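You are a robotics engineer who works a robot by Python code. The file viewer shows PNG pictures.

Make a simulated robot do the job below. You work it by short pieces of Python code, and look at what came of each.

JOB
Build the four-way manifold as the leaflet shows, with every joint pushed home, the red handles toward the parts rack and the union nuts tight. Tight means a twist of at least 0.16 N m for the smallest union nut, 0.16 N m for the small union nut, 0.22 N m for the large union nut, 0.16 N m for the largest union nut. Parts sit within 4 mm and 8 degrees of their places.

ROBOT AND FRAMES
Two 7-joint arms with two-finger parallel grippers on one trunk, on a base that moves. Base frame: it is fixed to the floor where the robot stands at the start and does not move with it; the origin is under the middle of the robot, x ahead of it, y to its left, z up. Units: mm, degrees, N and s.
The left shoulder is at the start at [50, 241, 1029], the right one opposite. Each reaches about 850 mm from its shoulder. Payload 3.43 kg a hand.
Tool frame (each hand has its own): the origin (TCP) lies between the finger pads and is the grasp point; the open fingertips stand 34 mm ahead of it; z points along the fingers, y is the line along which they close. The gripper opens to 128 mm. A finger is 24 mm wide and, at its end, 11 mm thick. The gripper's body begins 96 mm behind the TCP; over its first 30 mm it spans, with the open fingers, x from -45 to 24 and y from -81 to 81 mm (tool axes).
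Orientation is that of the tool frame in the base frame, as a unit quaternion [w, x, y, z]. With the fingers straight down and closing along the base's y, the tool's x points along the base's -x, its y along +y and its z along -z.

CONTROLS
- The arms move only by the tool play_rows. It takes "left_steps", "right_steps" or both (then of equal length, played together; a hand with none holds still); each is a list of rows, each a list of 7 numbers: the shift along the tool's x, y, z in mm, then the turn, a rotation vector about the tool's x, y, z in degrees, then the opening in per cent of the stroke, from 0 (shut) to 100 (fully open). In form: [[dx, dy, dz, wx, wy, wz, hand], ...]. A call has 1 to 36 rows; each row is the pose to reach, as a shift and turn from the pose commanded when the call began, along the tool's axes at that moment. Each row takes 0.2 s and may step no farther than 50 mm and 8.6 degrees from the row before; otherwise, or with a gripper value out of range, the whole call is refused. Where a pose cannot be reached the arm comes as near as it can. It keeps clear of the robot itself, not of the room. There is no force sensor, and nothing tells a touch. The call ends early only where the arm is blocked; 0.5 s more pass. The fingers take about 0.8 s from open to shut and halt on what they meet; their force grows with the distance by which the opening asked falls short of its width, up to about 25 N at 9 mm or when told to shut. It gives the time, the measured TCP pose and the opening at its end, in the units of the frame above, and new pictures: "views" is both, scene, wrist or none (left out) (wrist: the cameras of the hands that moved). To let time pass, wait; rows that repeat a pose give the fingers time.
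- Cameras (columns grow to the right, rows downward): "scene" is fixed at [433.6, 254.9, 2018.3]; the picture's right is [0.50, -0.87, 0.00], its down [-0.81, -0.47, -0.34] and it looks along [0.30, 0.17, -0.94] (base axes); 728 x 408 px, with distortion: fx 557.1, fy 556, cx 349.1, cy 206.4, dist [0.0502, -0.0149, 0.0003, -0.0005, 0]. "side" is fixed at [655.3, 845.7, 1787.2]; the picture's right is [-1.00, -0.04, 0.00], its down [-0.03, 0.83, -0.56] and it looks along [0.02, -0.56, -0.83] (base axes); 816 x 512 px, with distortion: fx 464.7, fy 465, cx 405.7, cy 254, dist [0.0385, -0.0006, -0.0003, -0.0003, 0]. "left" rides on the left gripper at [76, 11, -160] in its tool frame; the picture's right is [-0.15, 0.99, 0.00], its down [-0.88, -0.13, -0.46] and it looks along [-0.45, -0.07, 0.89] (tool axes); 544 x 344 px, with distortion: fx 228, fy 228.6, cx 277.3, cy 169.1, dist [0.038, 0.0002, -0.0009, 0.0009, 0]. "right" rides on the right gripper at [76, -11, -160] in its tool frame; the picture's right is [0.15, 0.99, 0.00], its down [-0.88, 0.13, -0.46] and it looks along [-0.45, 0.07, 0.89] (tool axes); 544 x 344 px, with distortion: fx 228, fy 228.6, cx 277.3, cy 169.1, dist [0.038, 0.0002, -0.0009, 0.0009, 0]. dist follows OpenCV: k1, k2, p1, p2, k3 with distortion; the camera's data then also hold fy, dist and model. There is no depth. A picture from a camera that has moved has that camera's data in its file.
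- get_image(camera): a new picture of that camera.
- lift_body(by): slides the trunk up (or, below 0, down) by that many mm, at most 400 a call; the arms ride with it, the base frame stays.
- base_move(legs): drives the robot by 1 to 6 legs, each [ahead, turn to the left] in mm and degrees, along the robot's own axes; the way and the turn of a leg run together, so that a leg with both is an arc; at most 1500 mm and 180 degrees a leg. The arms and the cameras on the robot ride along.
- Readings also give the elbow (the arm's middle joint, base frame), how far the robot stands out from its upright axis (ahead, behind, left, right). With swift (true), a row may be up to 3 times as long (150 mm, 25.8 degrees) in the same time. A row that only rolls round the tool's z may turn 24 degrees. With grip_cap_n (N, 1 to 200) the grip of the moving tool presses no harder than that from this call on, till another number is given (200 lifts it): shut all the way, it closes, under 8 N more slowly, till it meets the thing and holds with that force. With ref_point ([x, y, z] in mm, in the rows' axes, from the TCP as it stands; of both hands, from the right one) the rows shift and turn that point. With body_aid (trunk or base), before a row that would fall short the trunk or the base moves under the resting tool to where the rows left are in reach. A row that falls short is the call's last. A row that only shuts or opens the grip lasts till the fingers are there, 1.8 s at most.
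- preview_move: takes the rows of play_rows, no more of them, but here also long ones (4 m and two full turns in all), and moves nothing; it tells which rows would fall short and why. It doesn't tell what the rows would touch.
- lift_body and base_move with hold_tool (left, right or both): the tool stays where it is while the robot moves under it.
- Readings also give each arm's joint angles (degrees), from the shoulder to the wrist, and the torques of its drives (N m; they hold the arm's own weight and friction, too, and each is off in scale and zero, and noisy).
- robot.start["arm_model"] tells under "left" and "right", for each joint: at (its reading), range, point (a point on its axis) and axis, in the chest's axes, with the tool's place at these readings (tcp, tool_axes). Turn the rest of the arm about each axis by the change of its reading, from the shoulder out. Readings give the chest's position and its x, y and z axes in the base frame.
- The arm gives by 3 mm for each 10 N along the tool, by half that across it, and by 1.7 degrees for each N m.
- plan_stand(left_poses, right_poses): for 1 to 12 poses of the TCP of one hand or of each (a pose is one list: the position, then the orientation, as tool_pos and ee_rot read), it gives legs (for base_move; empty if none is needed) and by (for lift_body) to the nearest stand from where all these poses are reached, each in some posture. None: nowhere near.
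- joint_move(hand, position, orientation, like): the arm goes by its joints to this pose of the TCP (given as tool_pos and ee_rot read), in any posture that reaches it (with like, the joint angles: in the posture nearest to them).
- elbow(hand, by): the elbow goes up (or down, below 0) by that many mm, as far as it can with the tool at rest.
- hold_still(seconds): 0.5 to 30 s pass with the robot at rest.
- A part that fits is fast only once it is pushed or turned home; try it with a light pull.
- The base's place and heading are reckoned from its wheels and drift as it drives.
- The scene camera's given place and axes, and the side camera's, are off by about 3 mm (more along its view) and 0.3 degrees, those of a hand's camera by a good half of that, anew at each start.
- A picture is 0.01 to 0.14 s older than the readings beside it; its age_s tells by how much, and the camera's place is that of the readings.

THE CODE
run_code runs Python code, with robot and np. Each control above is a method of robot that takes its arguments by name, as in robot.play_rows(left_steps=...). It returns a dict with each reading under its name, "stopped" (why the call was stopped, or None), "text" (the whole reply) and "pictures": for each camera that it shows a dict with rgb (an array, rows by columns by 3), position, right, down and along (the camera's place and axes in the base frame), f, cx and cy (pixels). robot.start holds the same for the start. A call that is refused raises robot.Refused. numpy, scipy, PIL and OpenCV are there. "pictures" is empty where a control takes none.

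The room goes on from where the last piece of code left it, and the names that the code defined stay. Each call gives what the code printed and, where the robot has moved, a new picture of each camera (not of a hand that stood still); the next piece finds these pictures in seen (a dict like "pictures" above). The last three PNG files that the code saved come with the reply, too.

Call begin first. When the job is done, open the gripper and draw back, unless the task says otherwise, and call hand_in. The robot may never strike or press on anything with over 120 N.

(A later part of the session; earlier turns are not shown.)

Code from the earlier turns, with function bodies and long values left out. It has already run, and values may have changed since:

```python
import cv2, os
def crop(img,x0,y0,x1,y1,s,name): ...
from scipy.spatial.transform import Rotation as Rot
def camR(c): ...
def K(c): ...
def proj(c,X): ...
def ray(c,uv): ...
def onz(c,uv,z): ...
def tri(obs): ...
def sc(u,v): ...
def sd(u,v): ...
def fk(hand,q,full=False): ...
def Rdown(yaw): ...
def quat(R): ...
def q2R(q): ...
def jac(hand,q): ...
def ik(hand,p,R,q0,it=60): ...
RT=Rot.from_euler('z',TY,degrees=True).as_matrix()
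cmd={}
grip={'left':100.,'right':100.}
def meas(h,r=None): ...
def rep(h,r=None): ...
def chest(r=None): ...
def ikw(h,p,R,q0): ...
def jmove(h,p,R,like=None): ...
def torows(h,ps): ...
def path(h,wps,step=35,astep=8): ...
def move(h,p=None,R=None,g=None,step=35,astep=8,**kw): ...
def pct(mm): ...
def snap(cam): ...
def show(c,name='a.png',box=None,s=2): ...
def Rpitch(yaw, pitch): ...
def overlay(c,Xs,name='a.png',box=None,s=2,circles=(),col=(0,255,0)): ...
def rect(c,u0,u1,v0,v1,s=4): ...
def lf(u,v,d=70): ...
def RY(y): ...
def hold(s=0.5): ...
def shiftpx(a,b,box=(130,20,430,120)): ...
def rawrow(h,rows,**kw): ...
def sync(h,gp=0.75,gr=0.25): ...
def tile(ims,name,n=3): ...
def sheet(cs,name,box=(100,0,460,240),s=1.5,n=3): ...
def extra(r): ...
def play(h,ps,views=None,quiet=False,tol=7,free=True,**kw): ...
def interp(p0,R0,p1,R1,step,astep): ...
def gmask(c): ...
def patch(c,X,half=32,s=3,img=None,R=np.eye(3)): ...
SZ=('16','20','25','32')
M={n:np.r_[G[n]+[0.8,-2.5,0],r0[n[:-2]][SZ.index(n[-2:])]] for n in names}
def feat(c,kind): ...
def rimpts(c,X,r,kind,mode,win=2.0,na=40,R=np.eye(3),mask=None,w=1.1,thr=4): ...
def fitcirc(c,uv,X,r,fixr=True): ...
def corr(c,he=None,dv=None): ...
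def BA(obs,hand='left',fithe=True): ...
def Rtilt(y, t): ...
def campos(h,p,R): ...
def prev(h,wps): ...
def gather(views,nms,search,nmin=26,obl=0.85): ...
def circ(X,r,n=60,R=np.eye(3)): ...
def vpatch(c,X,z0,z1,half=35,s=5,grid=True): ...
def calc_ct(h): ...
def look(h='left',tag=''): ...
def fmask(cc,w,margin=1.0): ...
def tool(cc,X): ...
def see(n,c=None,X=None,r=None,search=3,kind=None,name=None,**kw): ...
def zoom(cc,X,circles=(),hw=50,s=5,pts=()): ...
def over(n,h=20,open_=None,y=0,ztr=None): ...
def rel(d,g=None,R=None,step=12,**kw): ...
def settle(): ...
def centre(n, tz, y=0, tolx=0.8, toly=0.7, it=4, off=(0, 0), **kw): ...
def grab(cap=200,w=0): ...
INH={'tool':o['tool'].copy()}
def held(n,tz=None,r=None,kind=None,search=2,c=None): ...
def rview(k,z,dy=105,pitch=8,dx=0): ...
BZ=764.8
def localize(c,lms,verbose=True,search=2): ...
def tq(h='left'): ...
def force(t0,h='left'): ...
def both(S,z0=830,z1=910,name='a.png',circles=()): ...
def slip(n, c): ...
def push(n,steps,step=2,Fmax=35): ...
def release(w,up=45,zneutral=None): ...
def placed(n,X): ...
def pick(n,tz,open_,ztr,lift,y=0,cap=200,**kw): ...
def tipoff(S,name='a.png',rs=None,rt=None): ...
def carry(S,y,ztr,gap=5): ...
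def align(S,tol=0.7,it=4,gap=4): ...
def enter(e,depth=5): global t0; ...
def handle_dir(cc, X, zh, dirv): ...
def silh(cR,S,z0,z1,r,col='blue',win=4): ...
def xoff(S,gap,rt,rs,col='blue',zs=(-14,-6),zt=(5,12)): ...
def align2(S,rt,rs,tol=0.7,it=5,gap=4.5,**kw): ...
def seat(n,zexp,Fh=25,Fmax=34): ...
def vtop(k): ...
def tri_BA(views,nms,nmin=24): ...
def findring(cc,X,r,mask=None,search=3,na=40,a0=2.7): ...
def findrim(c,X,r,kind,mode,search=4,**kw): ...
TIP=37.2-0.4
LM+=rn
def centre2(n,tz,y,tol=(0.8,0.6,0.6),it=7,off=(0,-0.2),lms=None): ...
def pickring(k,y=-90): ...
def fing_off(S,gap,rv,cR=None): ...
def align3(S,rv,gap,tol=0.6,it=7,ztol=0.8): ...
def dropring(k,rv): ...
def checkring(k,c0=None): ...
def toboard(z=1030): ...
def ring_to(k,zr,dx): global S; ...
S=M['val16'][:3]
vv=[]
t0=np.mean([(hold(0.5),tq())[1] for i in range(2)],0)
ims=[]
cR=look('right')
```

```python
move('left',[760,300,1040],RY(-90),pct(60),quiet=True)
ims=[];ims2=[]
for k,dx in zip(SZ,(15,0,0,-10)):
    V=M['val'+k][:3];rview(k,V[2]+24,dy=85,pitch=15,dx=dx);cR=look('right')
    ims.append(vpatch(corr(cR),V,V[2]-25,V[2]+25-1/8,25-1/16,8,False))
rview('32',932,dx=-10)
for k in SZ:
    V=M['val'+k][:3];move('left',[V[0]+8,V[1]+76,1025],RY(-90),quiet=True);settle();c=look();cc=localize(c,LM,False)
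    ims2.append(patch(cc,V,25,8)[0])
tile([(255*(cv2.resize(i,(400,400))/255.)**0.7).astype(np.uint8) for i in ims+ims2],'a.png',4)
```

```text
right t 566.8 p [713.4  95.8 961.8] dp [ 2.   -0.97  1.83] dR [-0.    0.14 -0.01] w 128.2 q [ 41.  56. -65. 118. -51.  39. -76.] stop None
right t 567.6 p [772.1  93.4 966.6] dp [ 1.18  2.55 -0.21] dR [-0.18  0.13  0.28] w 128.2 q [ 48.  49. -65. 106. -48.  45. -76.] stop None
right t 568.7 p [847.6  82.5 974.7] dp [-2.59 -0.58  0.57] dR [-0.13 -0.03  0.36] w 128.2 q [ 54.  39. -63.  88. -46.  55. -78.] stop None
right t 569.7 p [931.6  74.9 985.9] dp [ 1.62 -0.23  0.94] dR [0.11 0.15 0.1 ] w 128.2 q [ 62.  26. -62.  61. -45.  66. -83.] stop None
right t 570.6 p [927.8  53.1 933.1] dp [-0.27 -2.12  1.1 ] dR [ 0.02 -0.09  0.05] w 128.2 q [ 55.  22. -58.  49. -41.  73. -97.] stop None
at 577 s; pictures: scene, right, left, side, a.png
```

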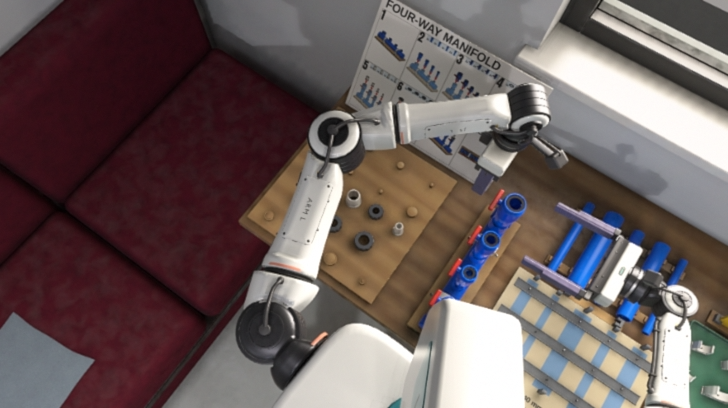

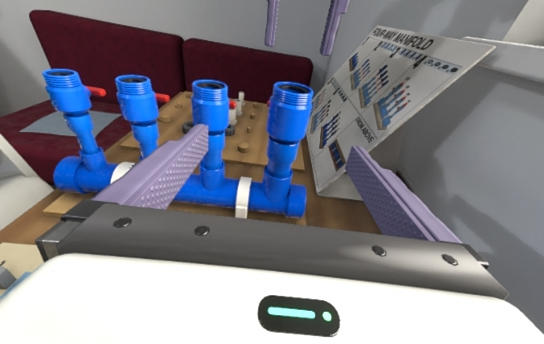

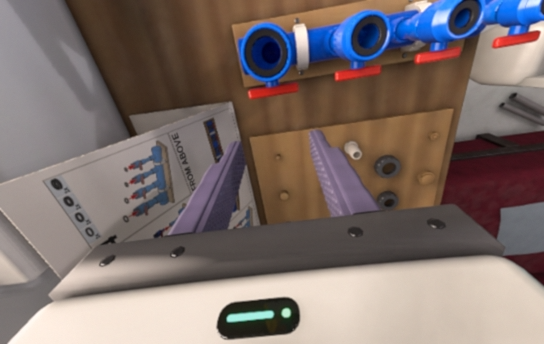

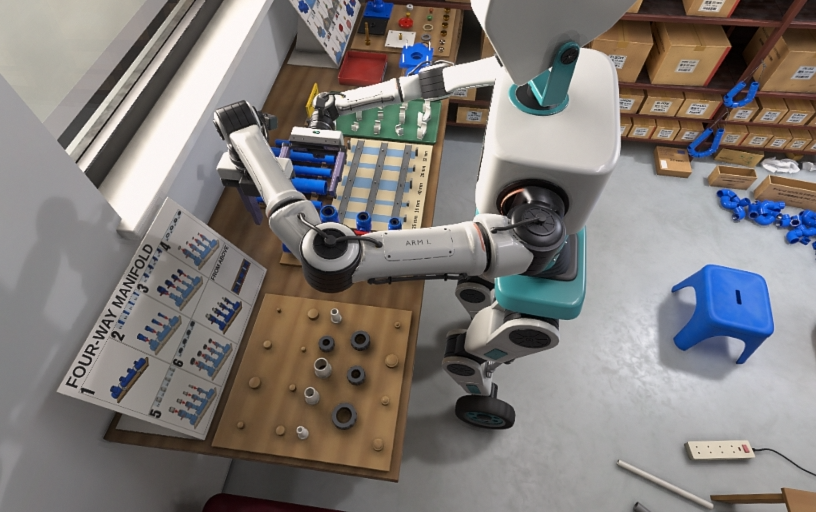

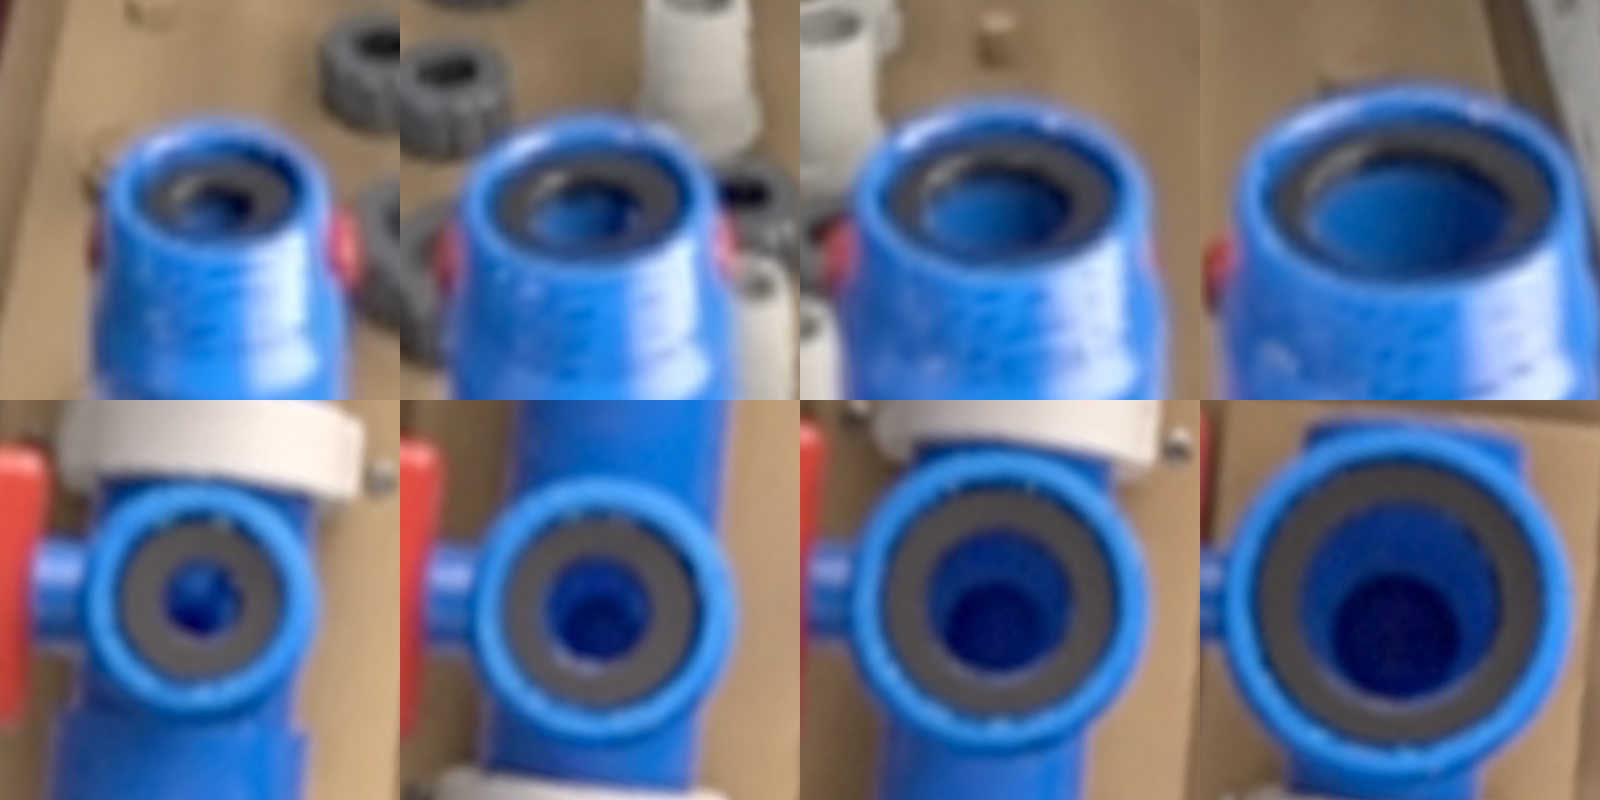

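```python
TR=dict(zip(SZ,(7.0,9.0,11.5,15.0)))
def picktail(k,y=-90):
    n='tail'+k
    over(n,18,2*TR[k]+20,y,max(min(cmd['left'][0][2],900),870));settle()
    o=centre2(n,TIP-23,y,tol=(0.7,0.6,1.5));t=o['tool'].copy()
    grab(200);o2=see(n);LM.remove(n)
    INH.clear();INH.update(tool=np.array([t[0],-0.3,t[2]]),len=M[n][2]-BZ,n=n,shape=[(0,TR[k]),(34,TR[k]+4),(40,TR[k]+4)])
    p=cmd['left'][0];play('left',path('left',[(p+[0,0,14],None,None,3),(p+[0,0,70],None,None,15)]));settle()
    o3=held(n)
    tile([zoom(x['cc'],x['X'],[circ(x['X'],x['r'],24)],35,7) for x in (o,o2,o3) if x],'b.png',3)
    return o3
toboard();o=picktail('32')
S=M['val32'][:3];carry(S,-90,1055,gap=8);e=tipoff(S,None);dx=fing_off(S,e[2]+17,21.7);tipoff(S,rs=20.4,rt=18.5)
```

```text
left t 581.0 p [856.2 478.4 856.4] dp [ 3.04 -1.95 -0.38] dR [ 0.16 -0.01 -0.09] w 49.4 q [ 77.  72. -92. 105. -98.  77. -51.] stop None
 see tail32 X [853.08 480.38 804.78] tool [-0.73  4.34 53.22] r 13.60 n 38 rms 0.12
 see tail32 X [853.07 480.37 804.78] tool [ 0.24 -3.68 13.85] r 13.55 n 33 rms 0.08
 see tail32 X [853.07 480.37 804.78] tool [-0.53  0.46 15.06] r 13.61 n 40 rms 0.15
 see tail32 X [853.13 480.37 804.78] tool [ 0.22 -0.15 13.04] r 13.60 n 38 rms 0.12
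left t 586.8 p [853.3 481.  817.3] dp [ 0.19  1.48 -0.62] dR [-0.01  0.18  0.01] w 30.3 q [  78.   71. -100.  104.  -99.   71.  -51.] stop None
 see tail32 X [853.59 480.2  804.78] tool [ 0.66 -0.37 13.2 ] r 13.55 n 18 rms 0.05
left t 589.1 p [852.4 479.7 886.1] dp [-0.71  0.18 -1.82] dR [-0.    0.35  0.01] w 30.3 q [ 84.  74. -95. 108. -94.  81. -51.] stop None
 see tail32 X [853.92 478.36 872.43] tool [ 0.62 -0.87 13.03] r 14.14 n 13 rms 0.21
left t 593.5 p [ 949.   158.8 1023.2] dp [0.67 0.35 1.23] dR [ 0.    0.   -0.09] w 30.3 q [ 97.  14. -88.  63. -86.  97. -36.] stop None
 loc [-0.05  0.6  -1.32  0.12  0.12  0.23] [('tail20', 37), ('nut25', 32), ('val25', 40), ('val20', 40), ('val16', 35)]
tip-socket [1.46 0.96 8.82]
 fingers [-18.42  12.23  24.99  10.9 ] valve [ 0.55 21.93  5.57] dx 2.74
 loc [-0.05  0.6  -1.33  0.14  0.11  0.24] [('tail20', 39), ('nut25', 33), ('val25', 40), ('val20', 40), ('val16', 35)]
tip-socket [1.47 0.98 8.81]
at 594 s; pictures: scene, left, side, b.png, a.png
```

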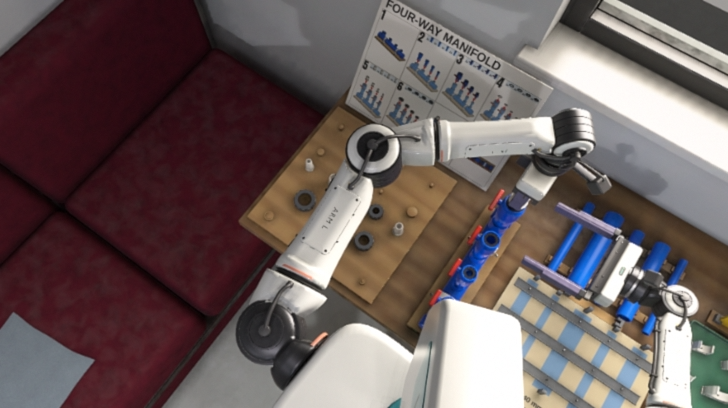

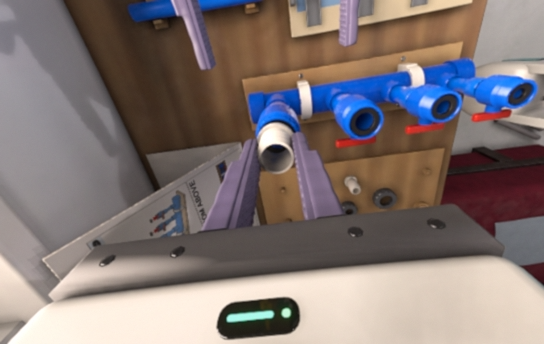

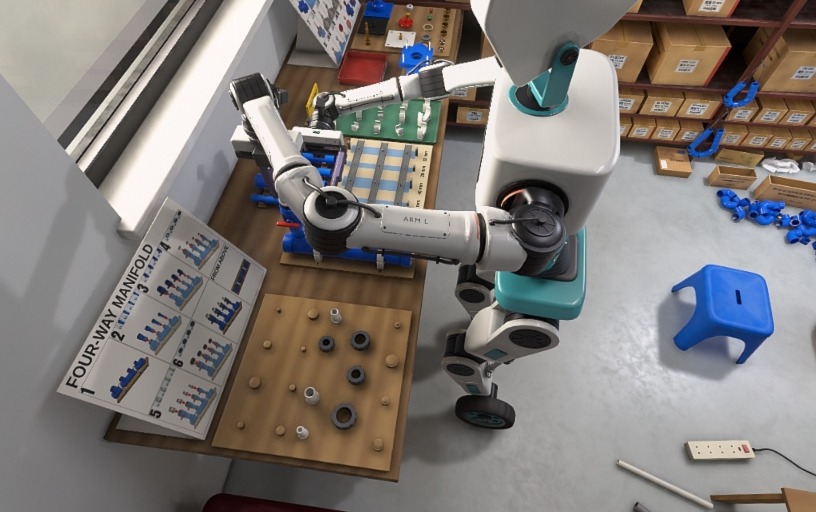

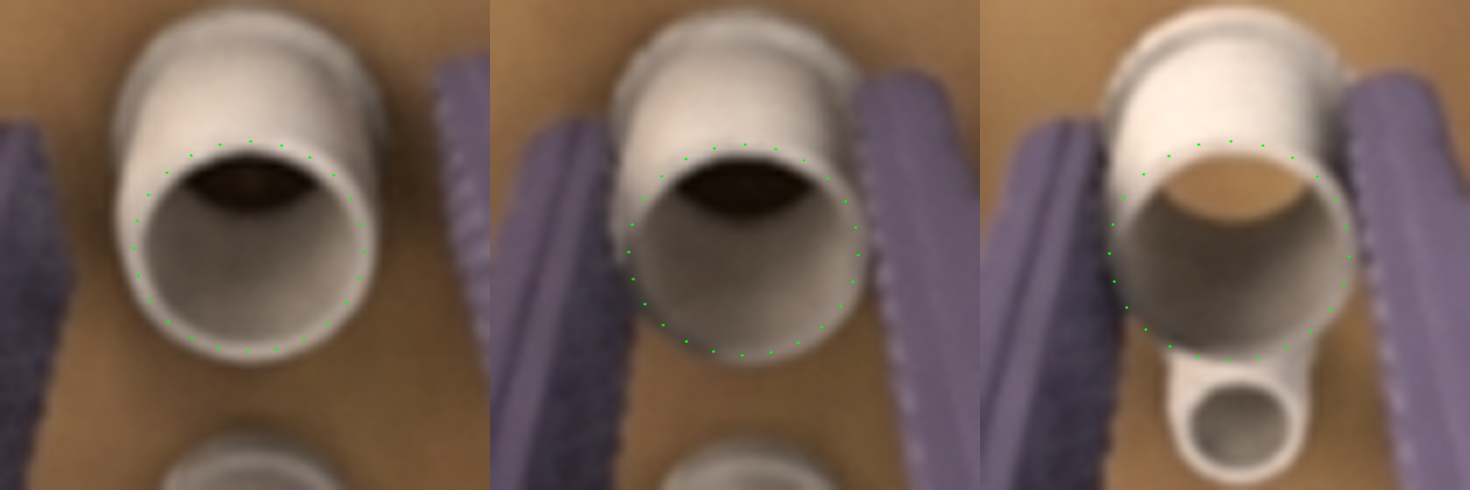

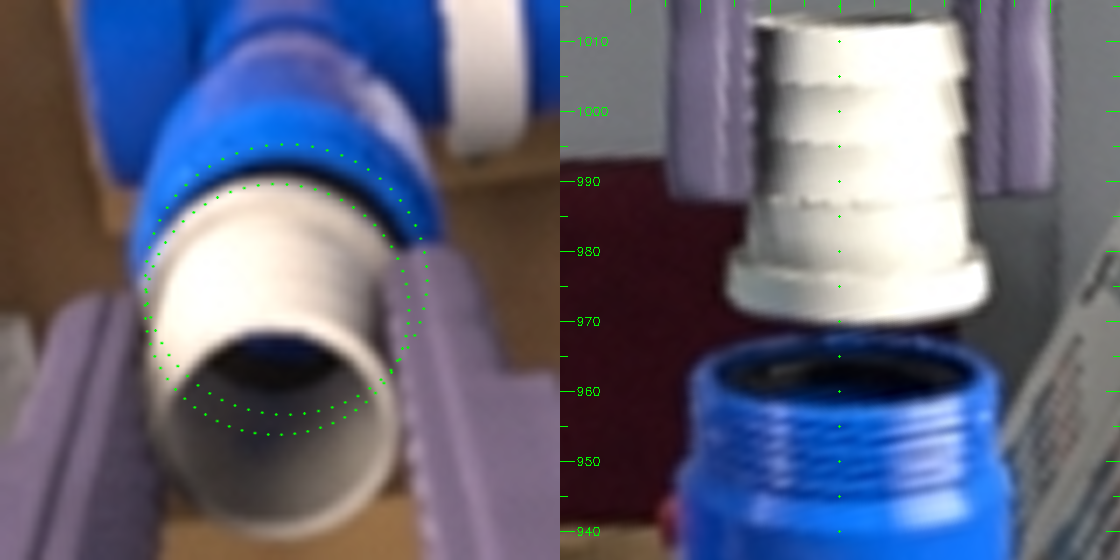

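```python
FR=dict(zip(SZ,(10.8,12.8,15.3,18.85)));VR=dict(zip(SZ,(13.6,15.7,18.1,21.8)))
def flange_off(k,S,gap,cR=None):
    cR=cR or look('right')
    a=silh(cR,S,S[2]+gap+3.5,S[2]+gap+6.0,FR[k],'white',5);b=silh(cR,S,S[2]-12,S[2]-6,VR[k],'blue',5)
    print(' flange',np.round(a,2),'valve',np.round(b,2),'dx %.2f'%(a[0]-b[0]))
    return a[0]-b[0] if abs(a[1]-FR[k])<1 else None
def align4(k,gap,tol=0.5,it=7):
    S=M['val'+k][:3]
    for i in range(it):
        e=tipoff(S,None);dx=flange_off(k,S,e[2])
        if dx is None or abs(dx-e[0])>2.2: dx=fing_off(S,e[2]+17,VR[k])-0.4
        e[0]=dx;print(' e',e);e=RT@e
        if (np.hypot(*e[:2])<tol and abs(e[2]-gap)<1.2) or i==it-1: break
        rel([-e[0],-e[1],gap-e[2]],quiet=True,step=3);settle()
    return e
def state(S,name='a.png'):
    c=look();cc=localize(c,LM,False);p,R=cc['tcp'];e=RT.T@(p+R@(INH['tool']+[0,0,INH['len']])-S);F=force(t0)
    print('e',e,'F',F,'cmd-read',(cmd['left'][0]-meas('left')[0]))
    if name:
        cR=look('right');tile([zoom(cc,S,[],35,8),vpatch(corr(cR),S,S[2]-25,S[2]+45-1/8,35-1/16,8)],name,2)
    return e,F
INH['tool'][0]=0.55
e=align4('32',3)
t0=np.mean([(hold(0.5),tq())[1] for i in range(2)],0)
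p=cmd['left'][0];play('left',path('left',[(p-e+[0,0,-3],None,None,1)]),free=False,quiet=True);hold(0.5)
state(S);
```

```text
loc [-0.03  0.62 -1.27  0.11  0.12  0.23] [('tail20', 38), ('nut25', 32), ('val25', 40), ('val20', 40), ('val16', 36)]
tip-socket [1.48 0.65 8.87]
 flange [ 2.43 18.55 10.91] valve [ 0.55 21.95  5.59] dx 1.89
 e [1.89 0.65 8.87]
 loc [ 1.17  0.45 -2.02  0.1   0.09  0.12] [('tail20', 34), ('nut25', 30), ('val25', 40), ('val20', 39), ('val16', 31)]
tip-socket [-0.11  0.71  3.41]
 flange [ 1.05 18.52 10.14] valve [ 0.53 21.96  4.9 ] dx 0.52
 e [0.52 0.71 3.41]
 loc [-0.41 -0.1  -1.63  0.11  0.1   0.21] [('tail20', 34), ('nut25', 28), ('val25', 40), ('val20', 38), ('val16', 34)]
tip-socket [-0.76  0.36  3.94]
 flange [ 0.36 18.64 10.85] valve [ 0.55 21.92  5.59] dx -0.19
 e [-0.19  0.36  3.94]
e [-1.64 -0.47 -3.11] F [0.11 0.14 3.89] cmd-read [-0.93  0.3  -0.9 ]
at 599 s; pictures: scene, left, side, a.png
```

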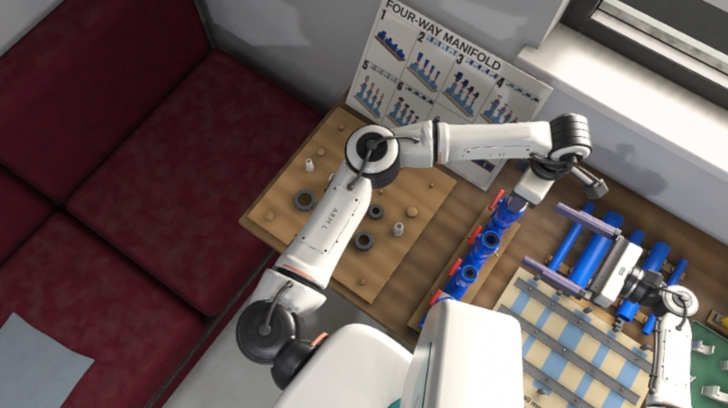

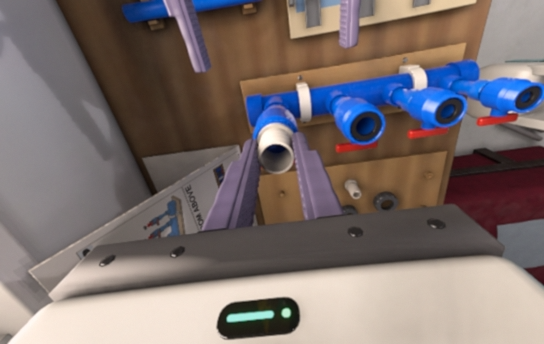

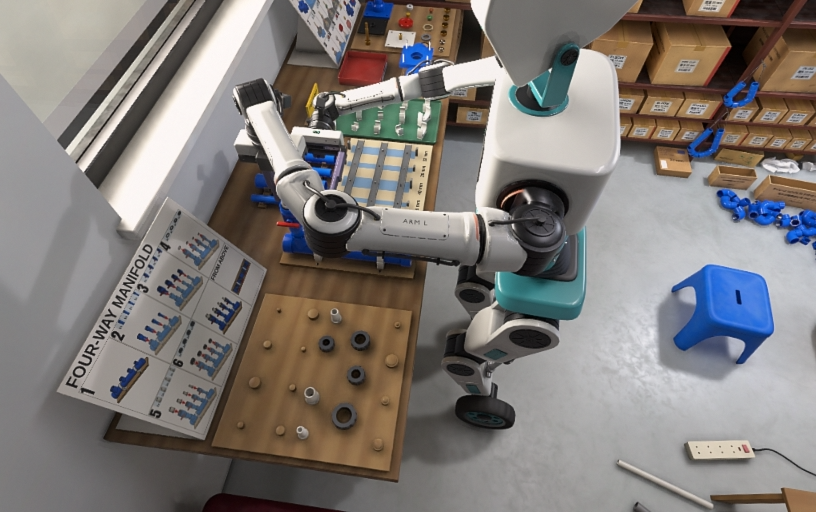

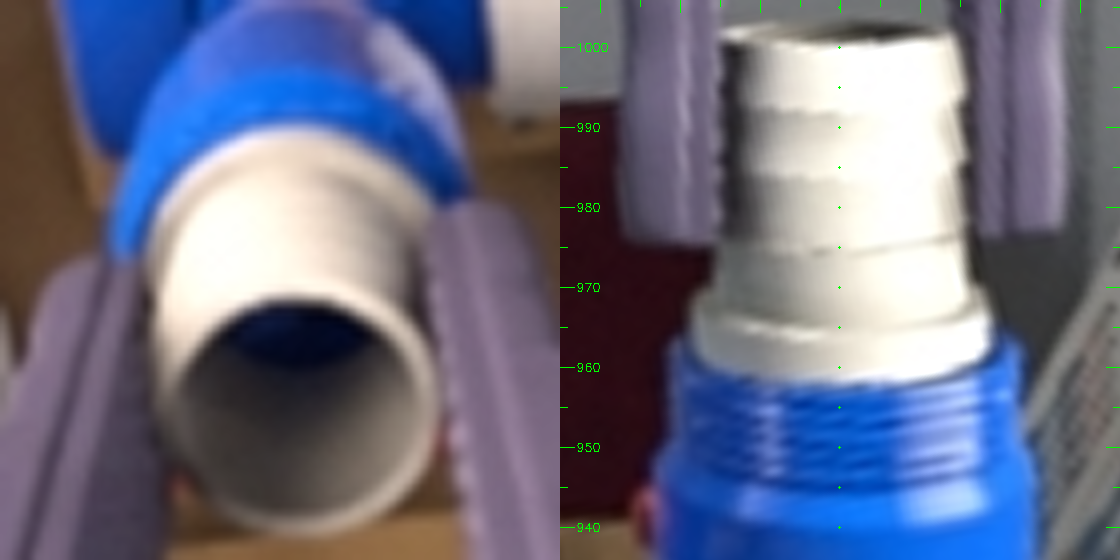

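```python
def down(dz,step=1.5):
    p=cmd['left'][0];play('left',path('left',[(p+[0,0,-dz],None,None,step)]),free=False,quiet=True,tol=20);hold(0.5)
for dz in (2,2,2):
    down(dz);state(S,None)
state(S);
```

```text
e [-1.01 -0.02 -3.54] F [0.67 0.76 5.58] cmd-read [-0.03 -0.2  -2.6 ]
e [-0.93  0.09 -3.73] F [ 0.26  1.45 10.84] cmd-read [-0.13 -0.5  -4.3 ]
e [-0.97  0.39 -4.19] F [ 0.46  2.71 14.76] cmd-read [-0.93 -0.7  -5.3 ]
e [-0.99  0.47 -4.28] F [ 0.46  2.71 14.76] cmd-read [-0.93 -0.7  -5.3 ]
at 603 s; pictures: scene, side, a.png
```

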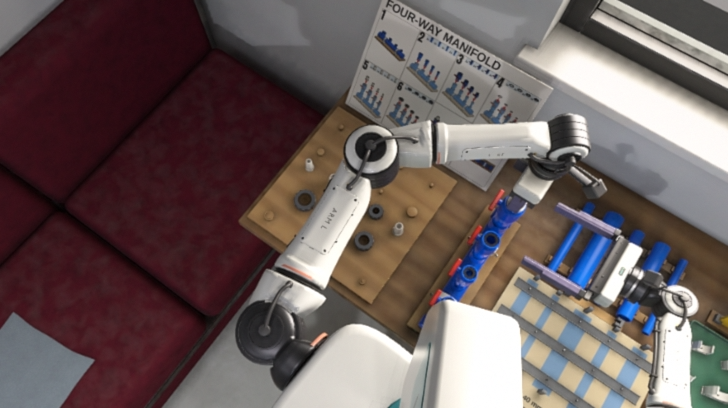

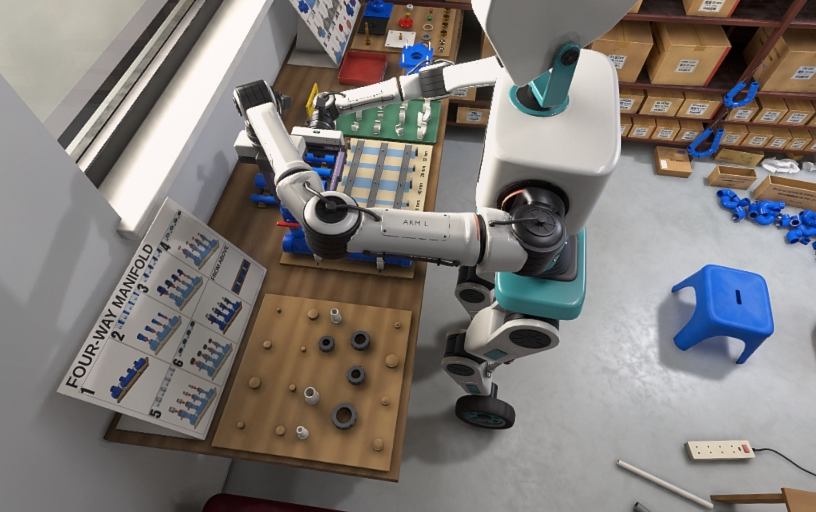

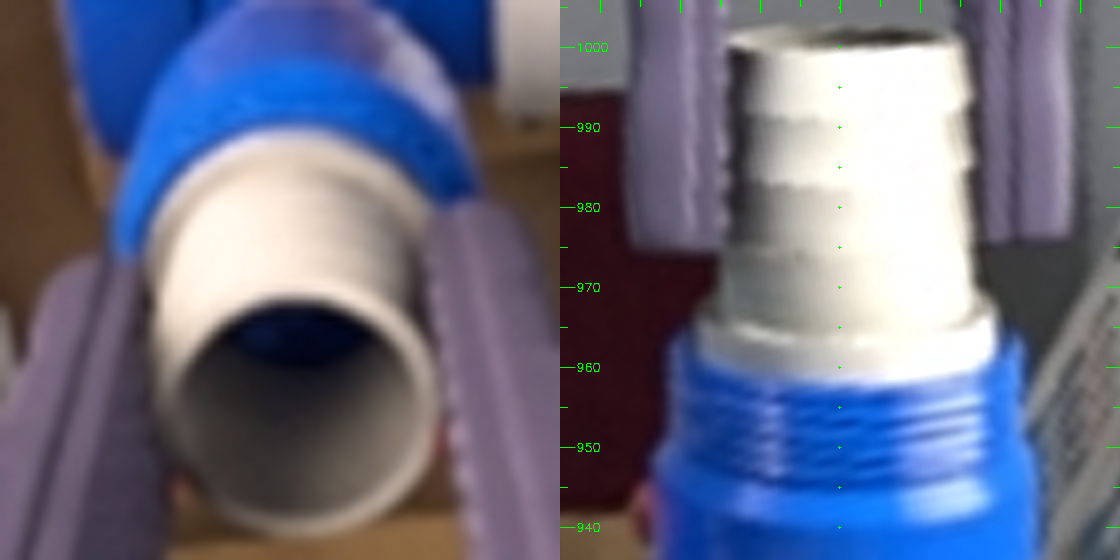

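```python
down(2.5);state(S,None);down(1.5);state(S,'b.png')
down(-8);state(S,None);down(-2.5);state(S,None);down(-1.5);state(S);
```

```text
e [-0.99  0.82 -5.05] F [-0.03  3.02 16.5 ] cmd-read [-1.63 -1.1  -8.  ]
e [-0.99  0.76 -5.07] F [ 0.1   2.59 19.4 ] cmd-read [-1.53 -1.1  -9.4 ]
e [-1.49  0.91 -5.16] F [1.59 0.82 4.98] cmd-read [-1.23 -1.1  -1.6 ]
e [-1.35  0.88 -3.81] F [ 0.09 -0.67 -0.41] cmd-read [-0.03 -1.1   0.4 ]
e [-1.29  1.11 -2.83] F [0.12 0.38 0.29] cmd-read [-0.43 -1.1   0.3 ]
at 608 s; pictures: scene, side, b.png, a.png
```

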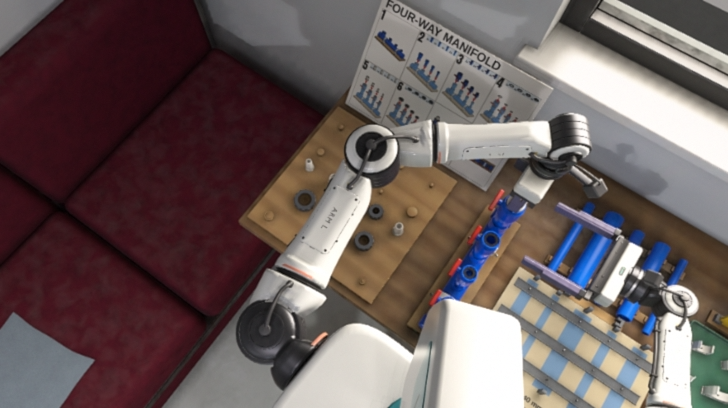

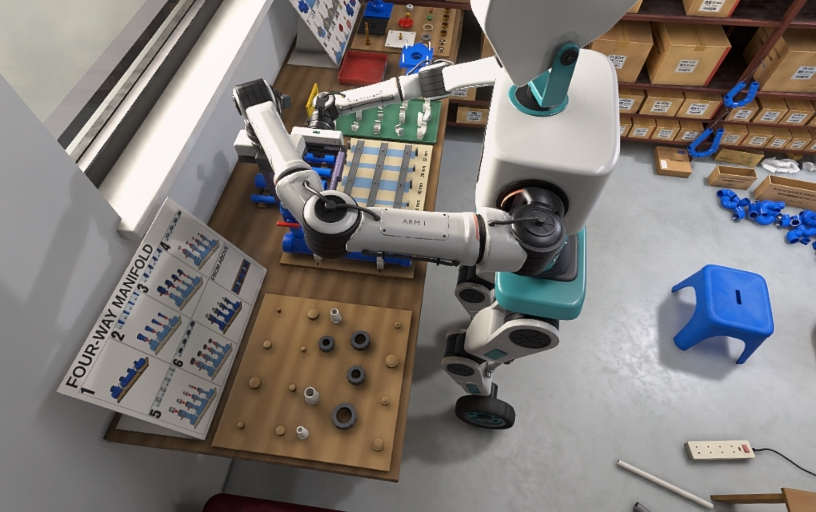

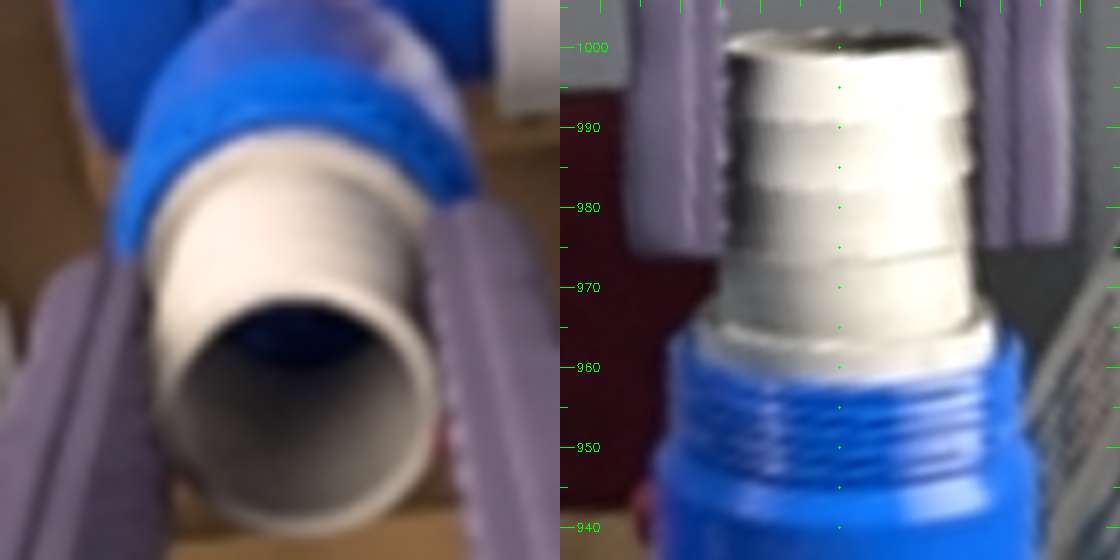

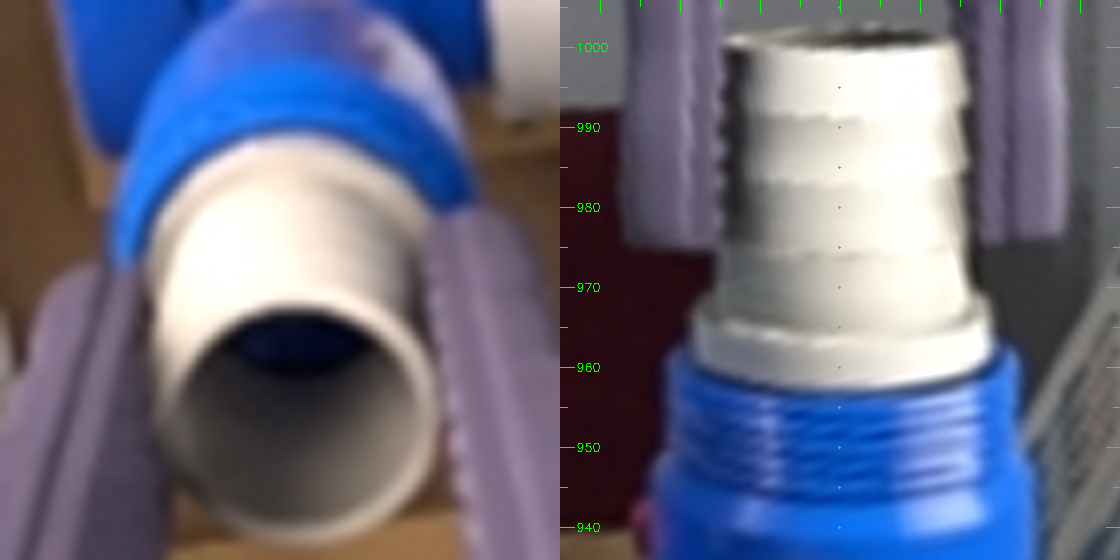

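```python
down(4.5,1);state(S,None);down(1.5,1);e,F=state(S,'b.png')
def letgo(w,up=42):
    play('left',[(cmd['left'][0],cmd['left'][1],pct(w))]*3,quiet=True,tol=10,free=False);INH.clear();hold(0.5);sync('left')
    p=cmd['left'][0];play('left',path('left',[(p+[0,0,up],None,None,7)]),quiet=True);settle()
def checktail(k):
    n='tail'+k;S=M['val'+k][:3];M[n][:3]=S+[0,0,37.5];c=look();localize(c,[m for m in LM if m!='val'+k],False);o=see(n,c);cR=look('right')
    print('tail - valve',RT.T@(o['X']-S))
    tile([zoom(o['cc'],S+[0,0,20],[],35,8),vpatch(corr(cR),S,S[2]-25,S[2]+45-1/8,35-1/16,8)],'a.png',2)
down(-(F[2]-2)/2.3);state(S,None)
letgo(30+18);checktail('32')
```

```text
e [-1.39  0.91 -5.2 ] F [-0.09  1.23  4.03] cmd-read [-0.03 -1.   -1.7 ]
e [-1.4   0.93 -5.21] F [0.27 1.13 7.07] cmd-read [ 0.07 -0.9  -3.2 ]
e [-1.29  0.83 -5.12] F [1.91 1.87 0.54] cmd-read [ 0.17 -0.7  -1.1 ]
 see tail32 X [947.69 157.93 998.46] tool [ 1.4  -0.84 52.74] r 13.49 n 40 rms 0.15
tail - valve [-0.89 -0.37 37.5 ]
at 616 s; pictures: scene, left, side, b.png, a.png
```

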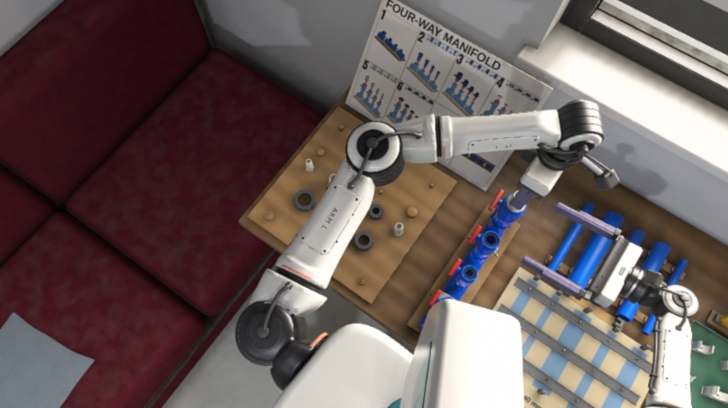

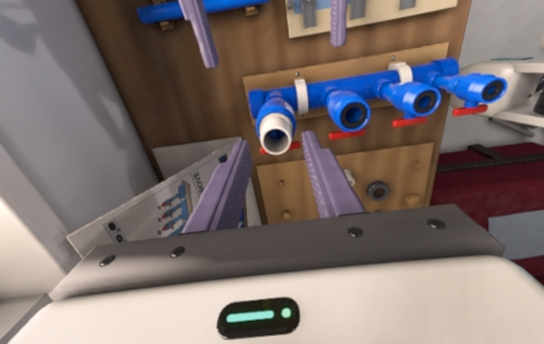

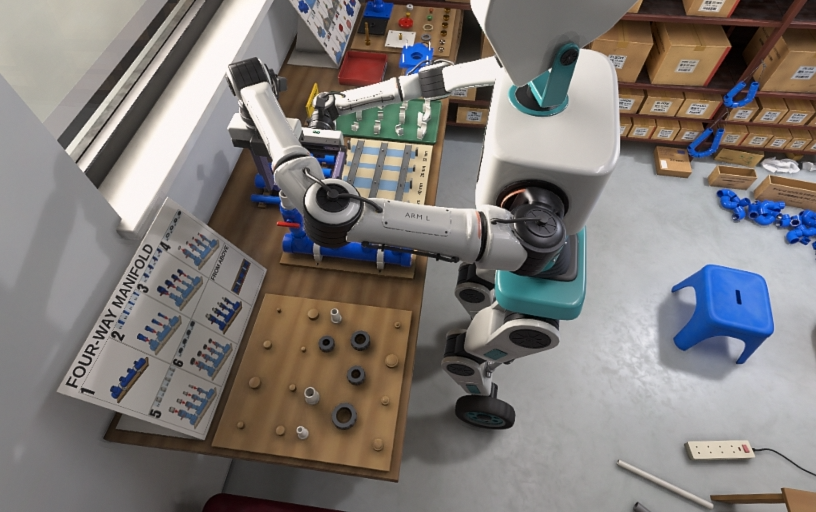

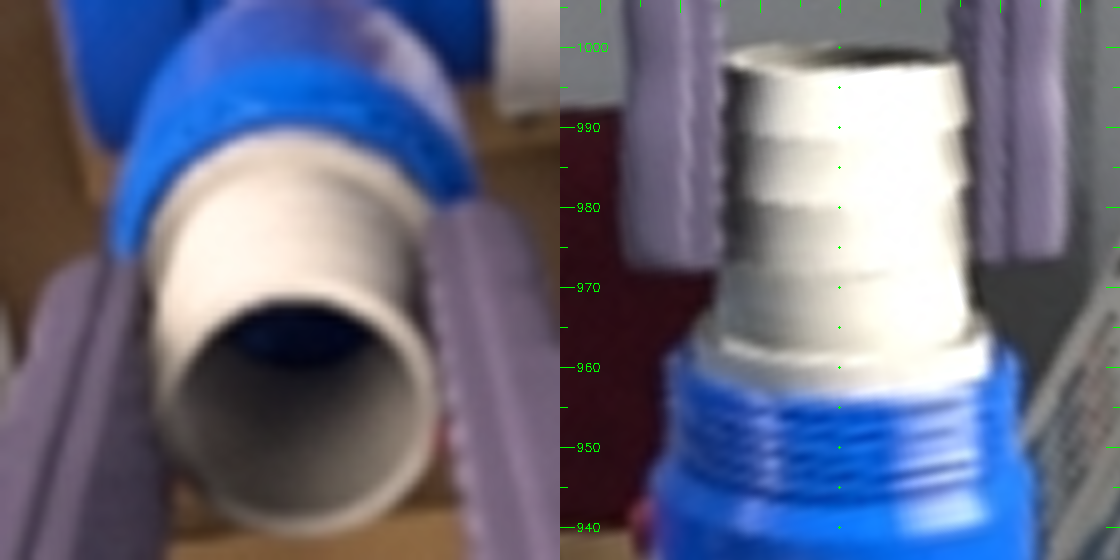

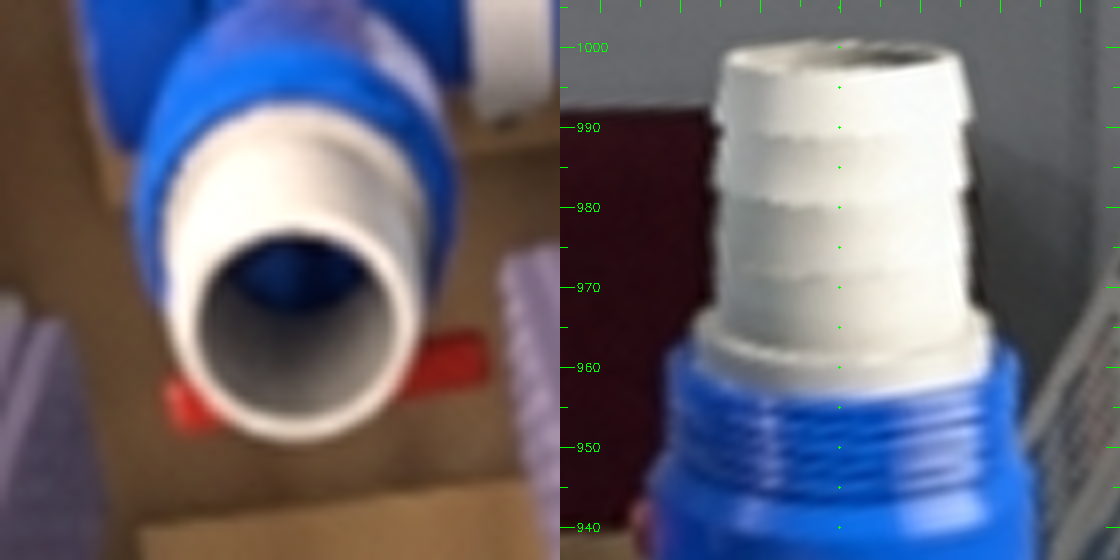

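```python
LM.remove('val32');M['tail32'][:3]=M['val32'][:3]+[0,0,37.5];LM.append('tail32')
def settail(k):
    global t0
    S=M['val'+k][:3];e=align4(k,2.5)
    t0=np.mean([(hold(0.5),tq())[1] for i in range(2)],0)
    p=cmd['left'][0];play('left',path('left',[(p-e+[0,0,-3.5],None,None,1)]),free=False,quiet=True);hold(0.5)
    e,F=state(S,None)
    down(max(0.5,(6-F[2])/2.3));e,F=state(S,None)
    p=cmd['left'][0];R=cmd['left'][1]
    ps=[(p+1.2*min(1,i/3,(15-i)/3)*np.array([np.cos(i*0.7),np.sin(i*0.7),0]),R,grip['left']) for i in range(1,16)]
    play('left',ps,free=False,quiet=True);hold(0.5);e,F=state(S,None)
    down(max(0.5,(10-F[2])/2.3));return state(S)
toboard(1060);o=picktail('25');INH['tool'][0]=(INH['tool'][0]+o['tool'][0])/2 if o else INH['tool'][0]
rview('25',925,dx=0)
S=M['val25'][:3];carry(S,-90,1045,gap=8);e,F=settail('25')
```

```text
left t 621.2 p [869.5 541.1 853.8] dp [ 1.46 -1.12 -2.81] dR [-0.16  0.01  0.07] w 43.0 q [ 76.  77. -92.  98. -95.  76. -63.] stop None
 see tail25 X [867.98 542.15 804.61] tool [-0.4   1.97 51.05] r 10.14 n 39 rms 0.13
 see tail25 X [867.96 542.2  804.61] tool [ 0.08 -0.56 12.8 ] r 10.12 n 40 rms 0.08
left t 624.7 p [865.9 542.  816.6] dp [-0.11  0.11  0.14] dR [-0.13 -0.16 -0.01] w 23.1 q [ 72.  75. -93.  96. -97.  70. -63.] stop None
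 see tail25 X [867.49 542.48 804.61] tool [ 0.36 -0.7  12.52] r 10.13 n 15 rms 0.04
left t 627.1 p [865.7 538.1 887.7] dp [-0.31 -3.79  1.24] dR [-0.13 -0.16 -0.01] w 23.1 q [ 78.  78. -88. 101. -94.  81. -63.] stop None
 see tail25 X [866.69 539.41 875.78] tool [ 0.49 -0.76 12.81] r 10.00 n 11 rms 0.30
right t 628.7 p [846.2  63.3 921.2] dp [-2.07  0.13 -3.8 ] dR [ 0.07 -0.04 -0.02] w 128.2 q [ 44.  36. -59.  77. -40.  61. -95.] stop None
left t 632.8 p [ 859.5  168.3 1011.6] dp [0.88 0.67 0.85] dR [-0.17 -0.15 -0.01] w 23.1 q [ 93.  24. -84.  92. -87.  97. -17.] stop None
 loc [0.57 0.24 1.   0.01 0.25 0.19] [('val20', 40), ('val16', 40), ('tail32', 39)]
tip-socket [1.79 1.98 8.96]
 flange [ 1.88 14.99 12.26] valve [ 0.76 18.37  5.28] dx 1.12
 e [1.12 1.98 8.96]
 loc [ 0.87 -0.27  0.4   0.    0.29  0.13] [('val20', 39), ('val16', 40), ('tail32', 39)]
tip-socket [0.81 1.08 2.43]
 flange [ 0.85 15.11 11.6 ] valve [ 0.77 18.36  5.28] dx 0.08
 e [0.08 1.08 2.43]
 loc [0.7  0.01 0.37 0.   0.29 0.17] [('val20', 40), ('val16', 39), ('tail32', 39)]
tip-socket [ 0.57 -0.37  2.44]
 flange [ 0.73 15.3  10.42] valve [ 0.79 18.36  5.62] dx -0.07
 e [-0.07 -0.37  2.44]
e [ 0.86  0.57 -2.48] F [-0.42  0.94  4.3 ] cmd-read [ 0.68 -1.61 -1.36]
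e [ 0.85  0.54 -2.5 ] F [-0.26  0.54  5.07] cmd-read [ 0.68 -1.61 -1.99]
e [ 0.57  0.3  -2.41] F [-0.    0.25  5.17] cmd-read [ 0.98 -1.41 -1.99]
e [ 0.72  0.22 -2.54] F [-0.28  1.63  9.37] cmd-read [ 0.88 -1.31 -4.09]
at 644 s; pictures: scene, right, left, side, b.png, a.png
```

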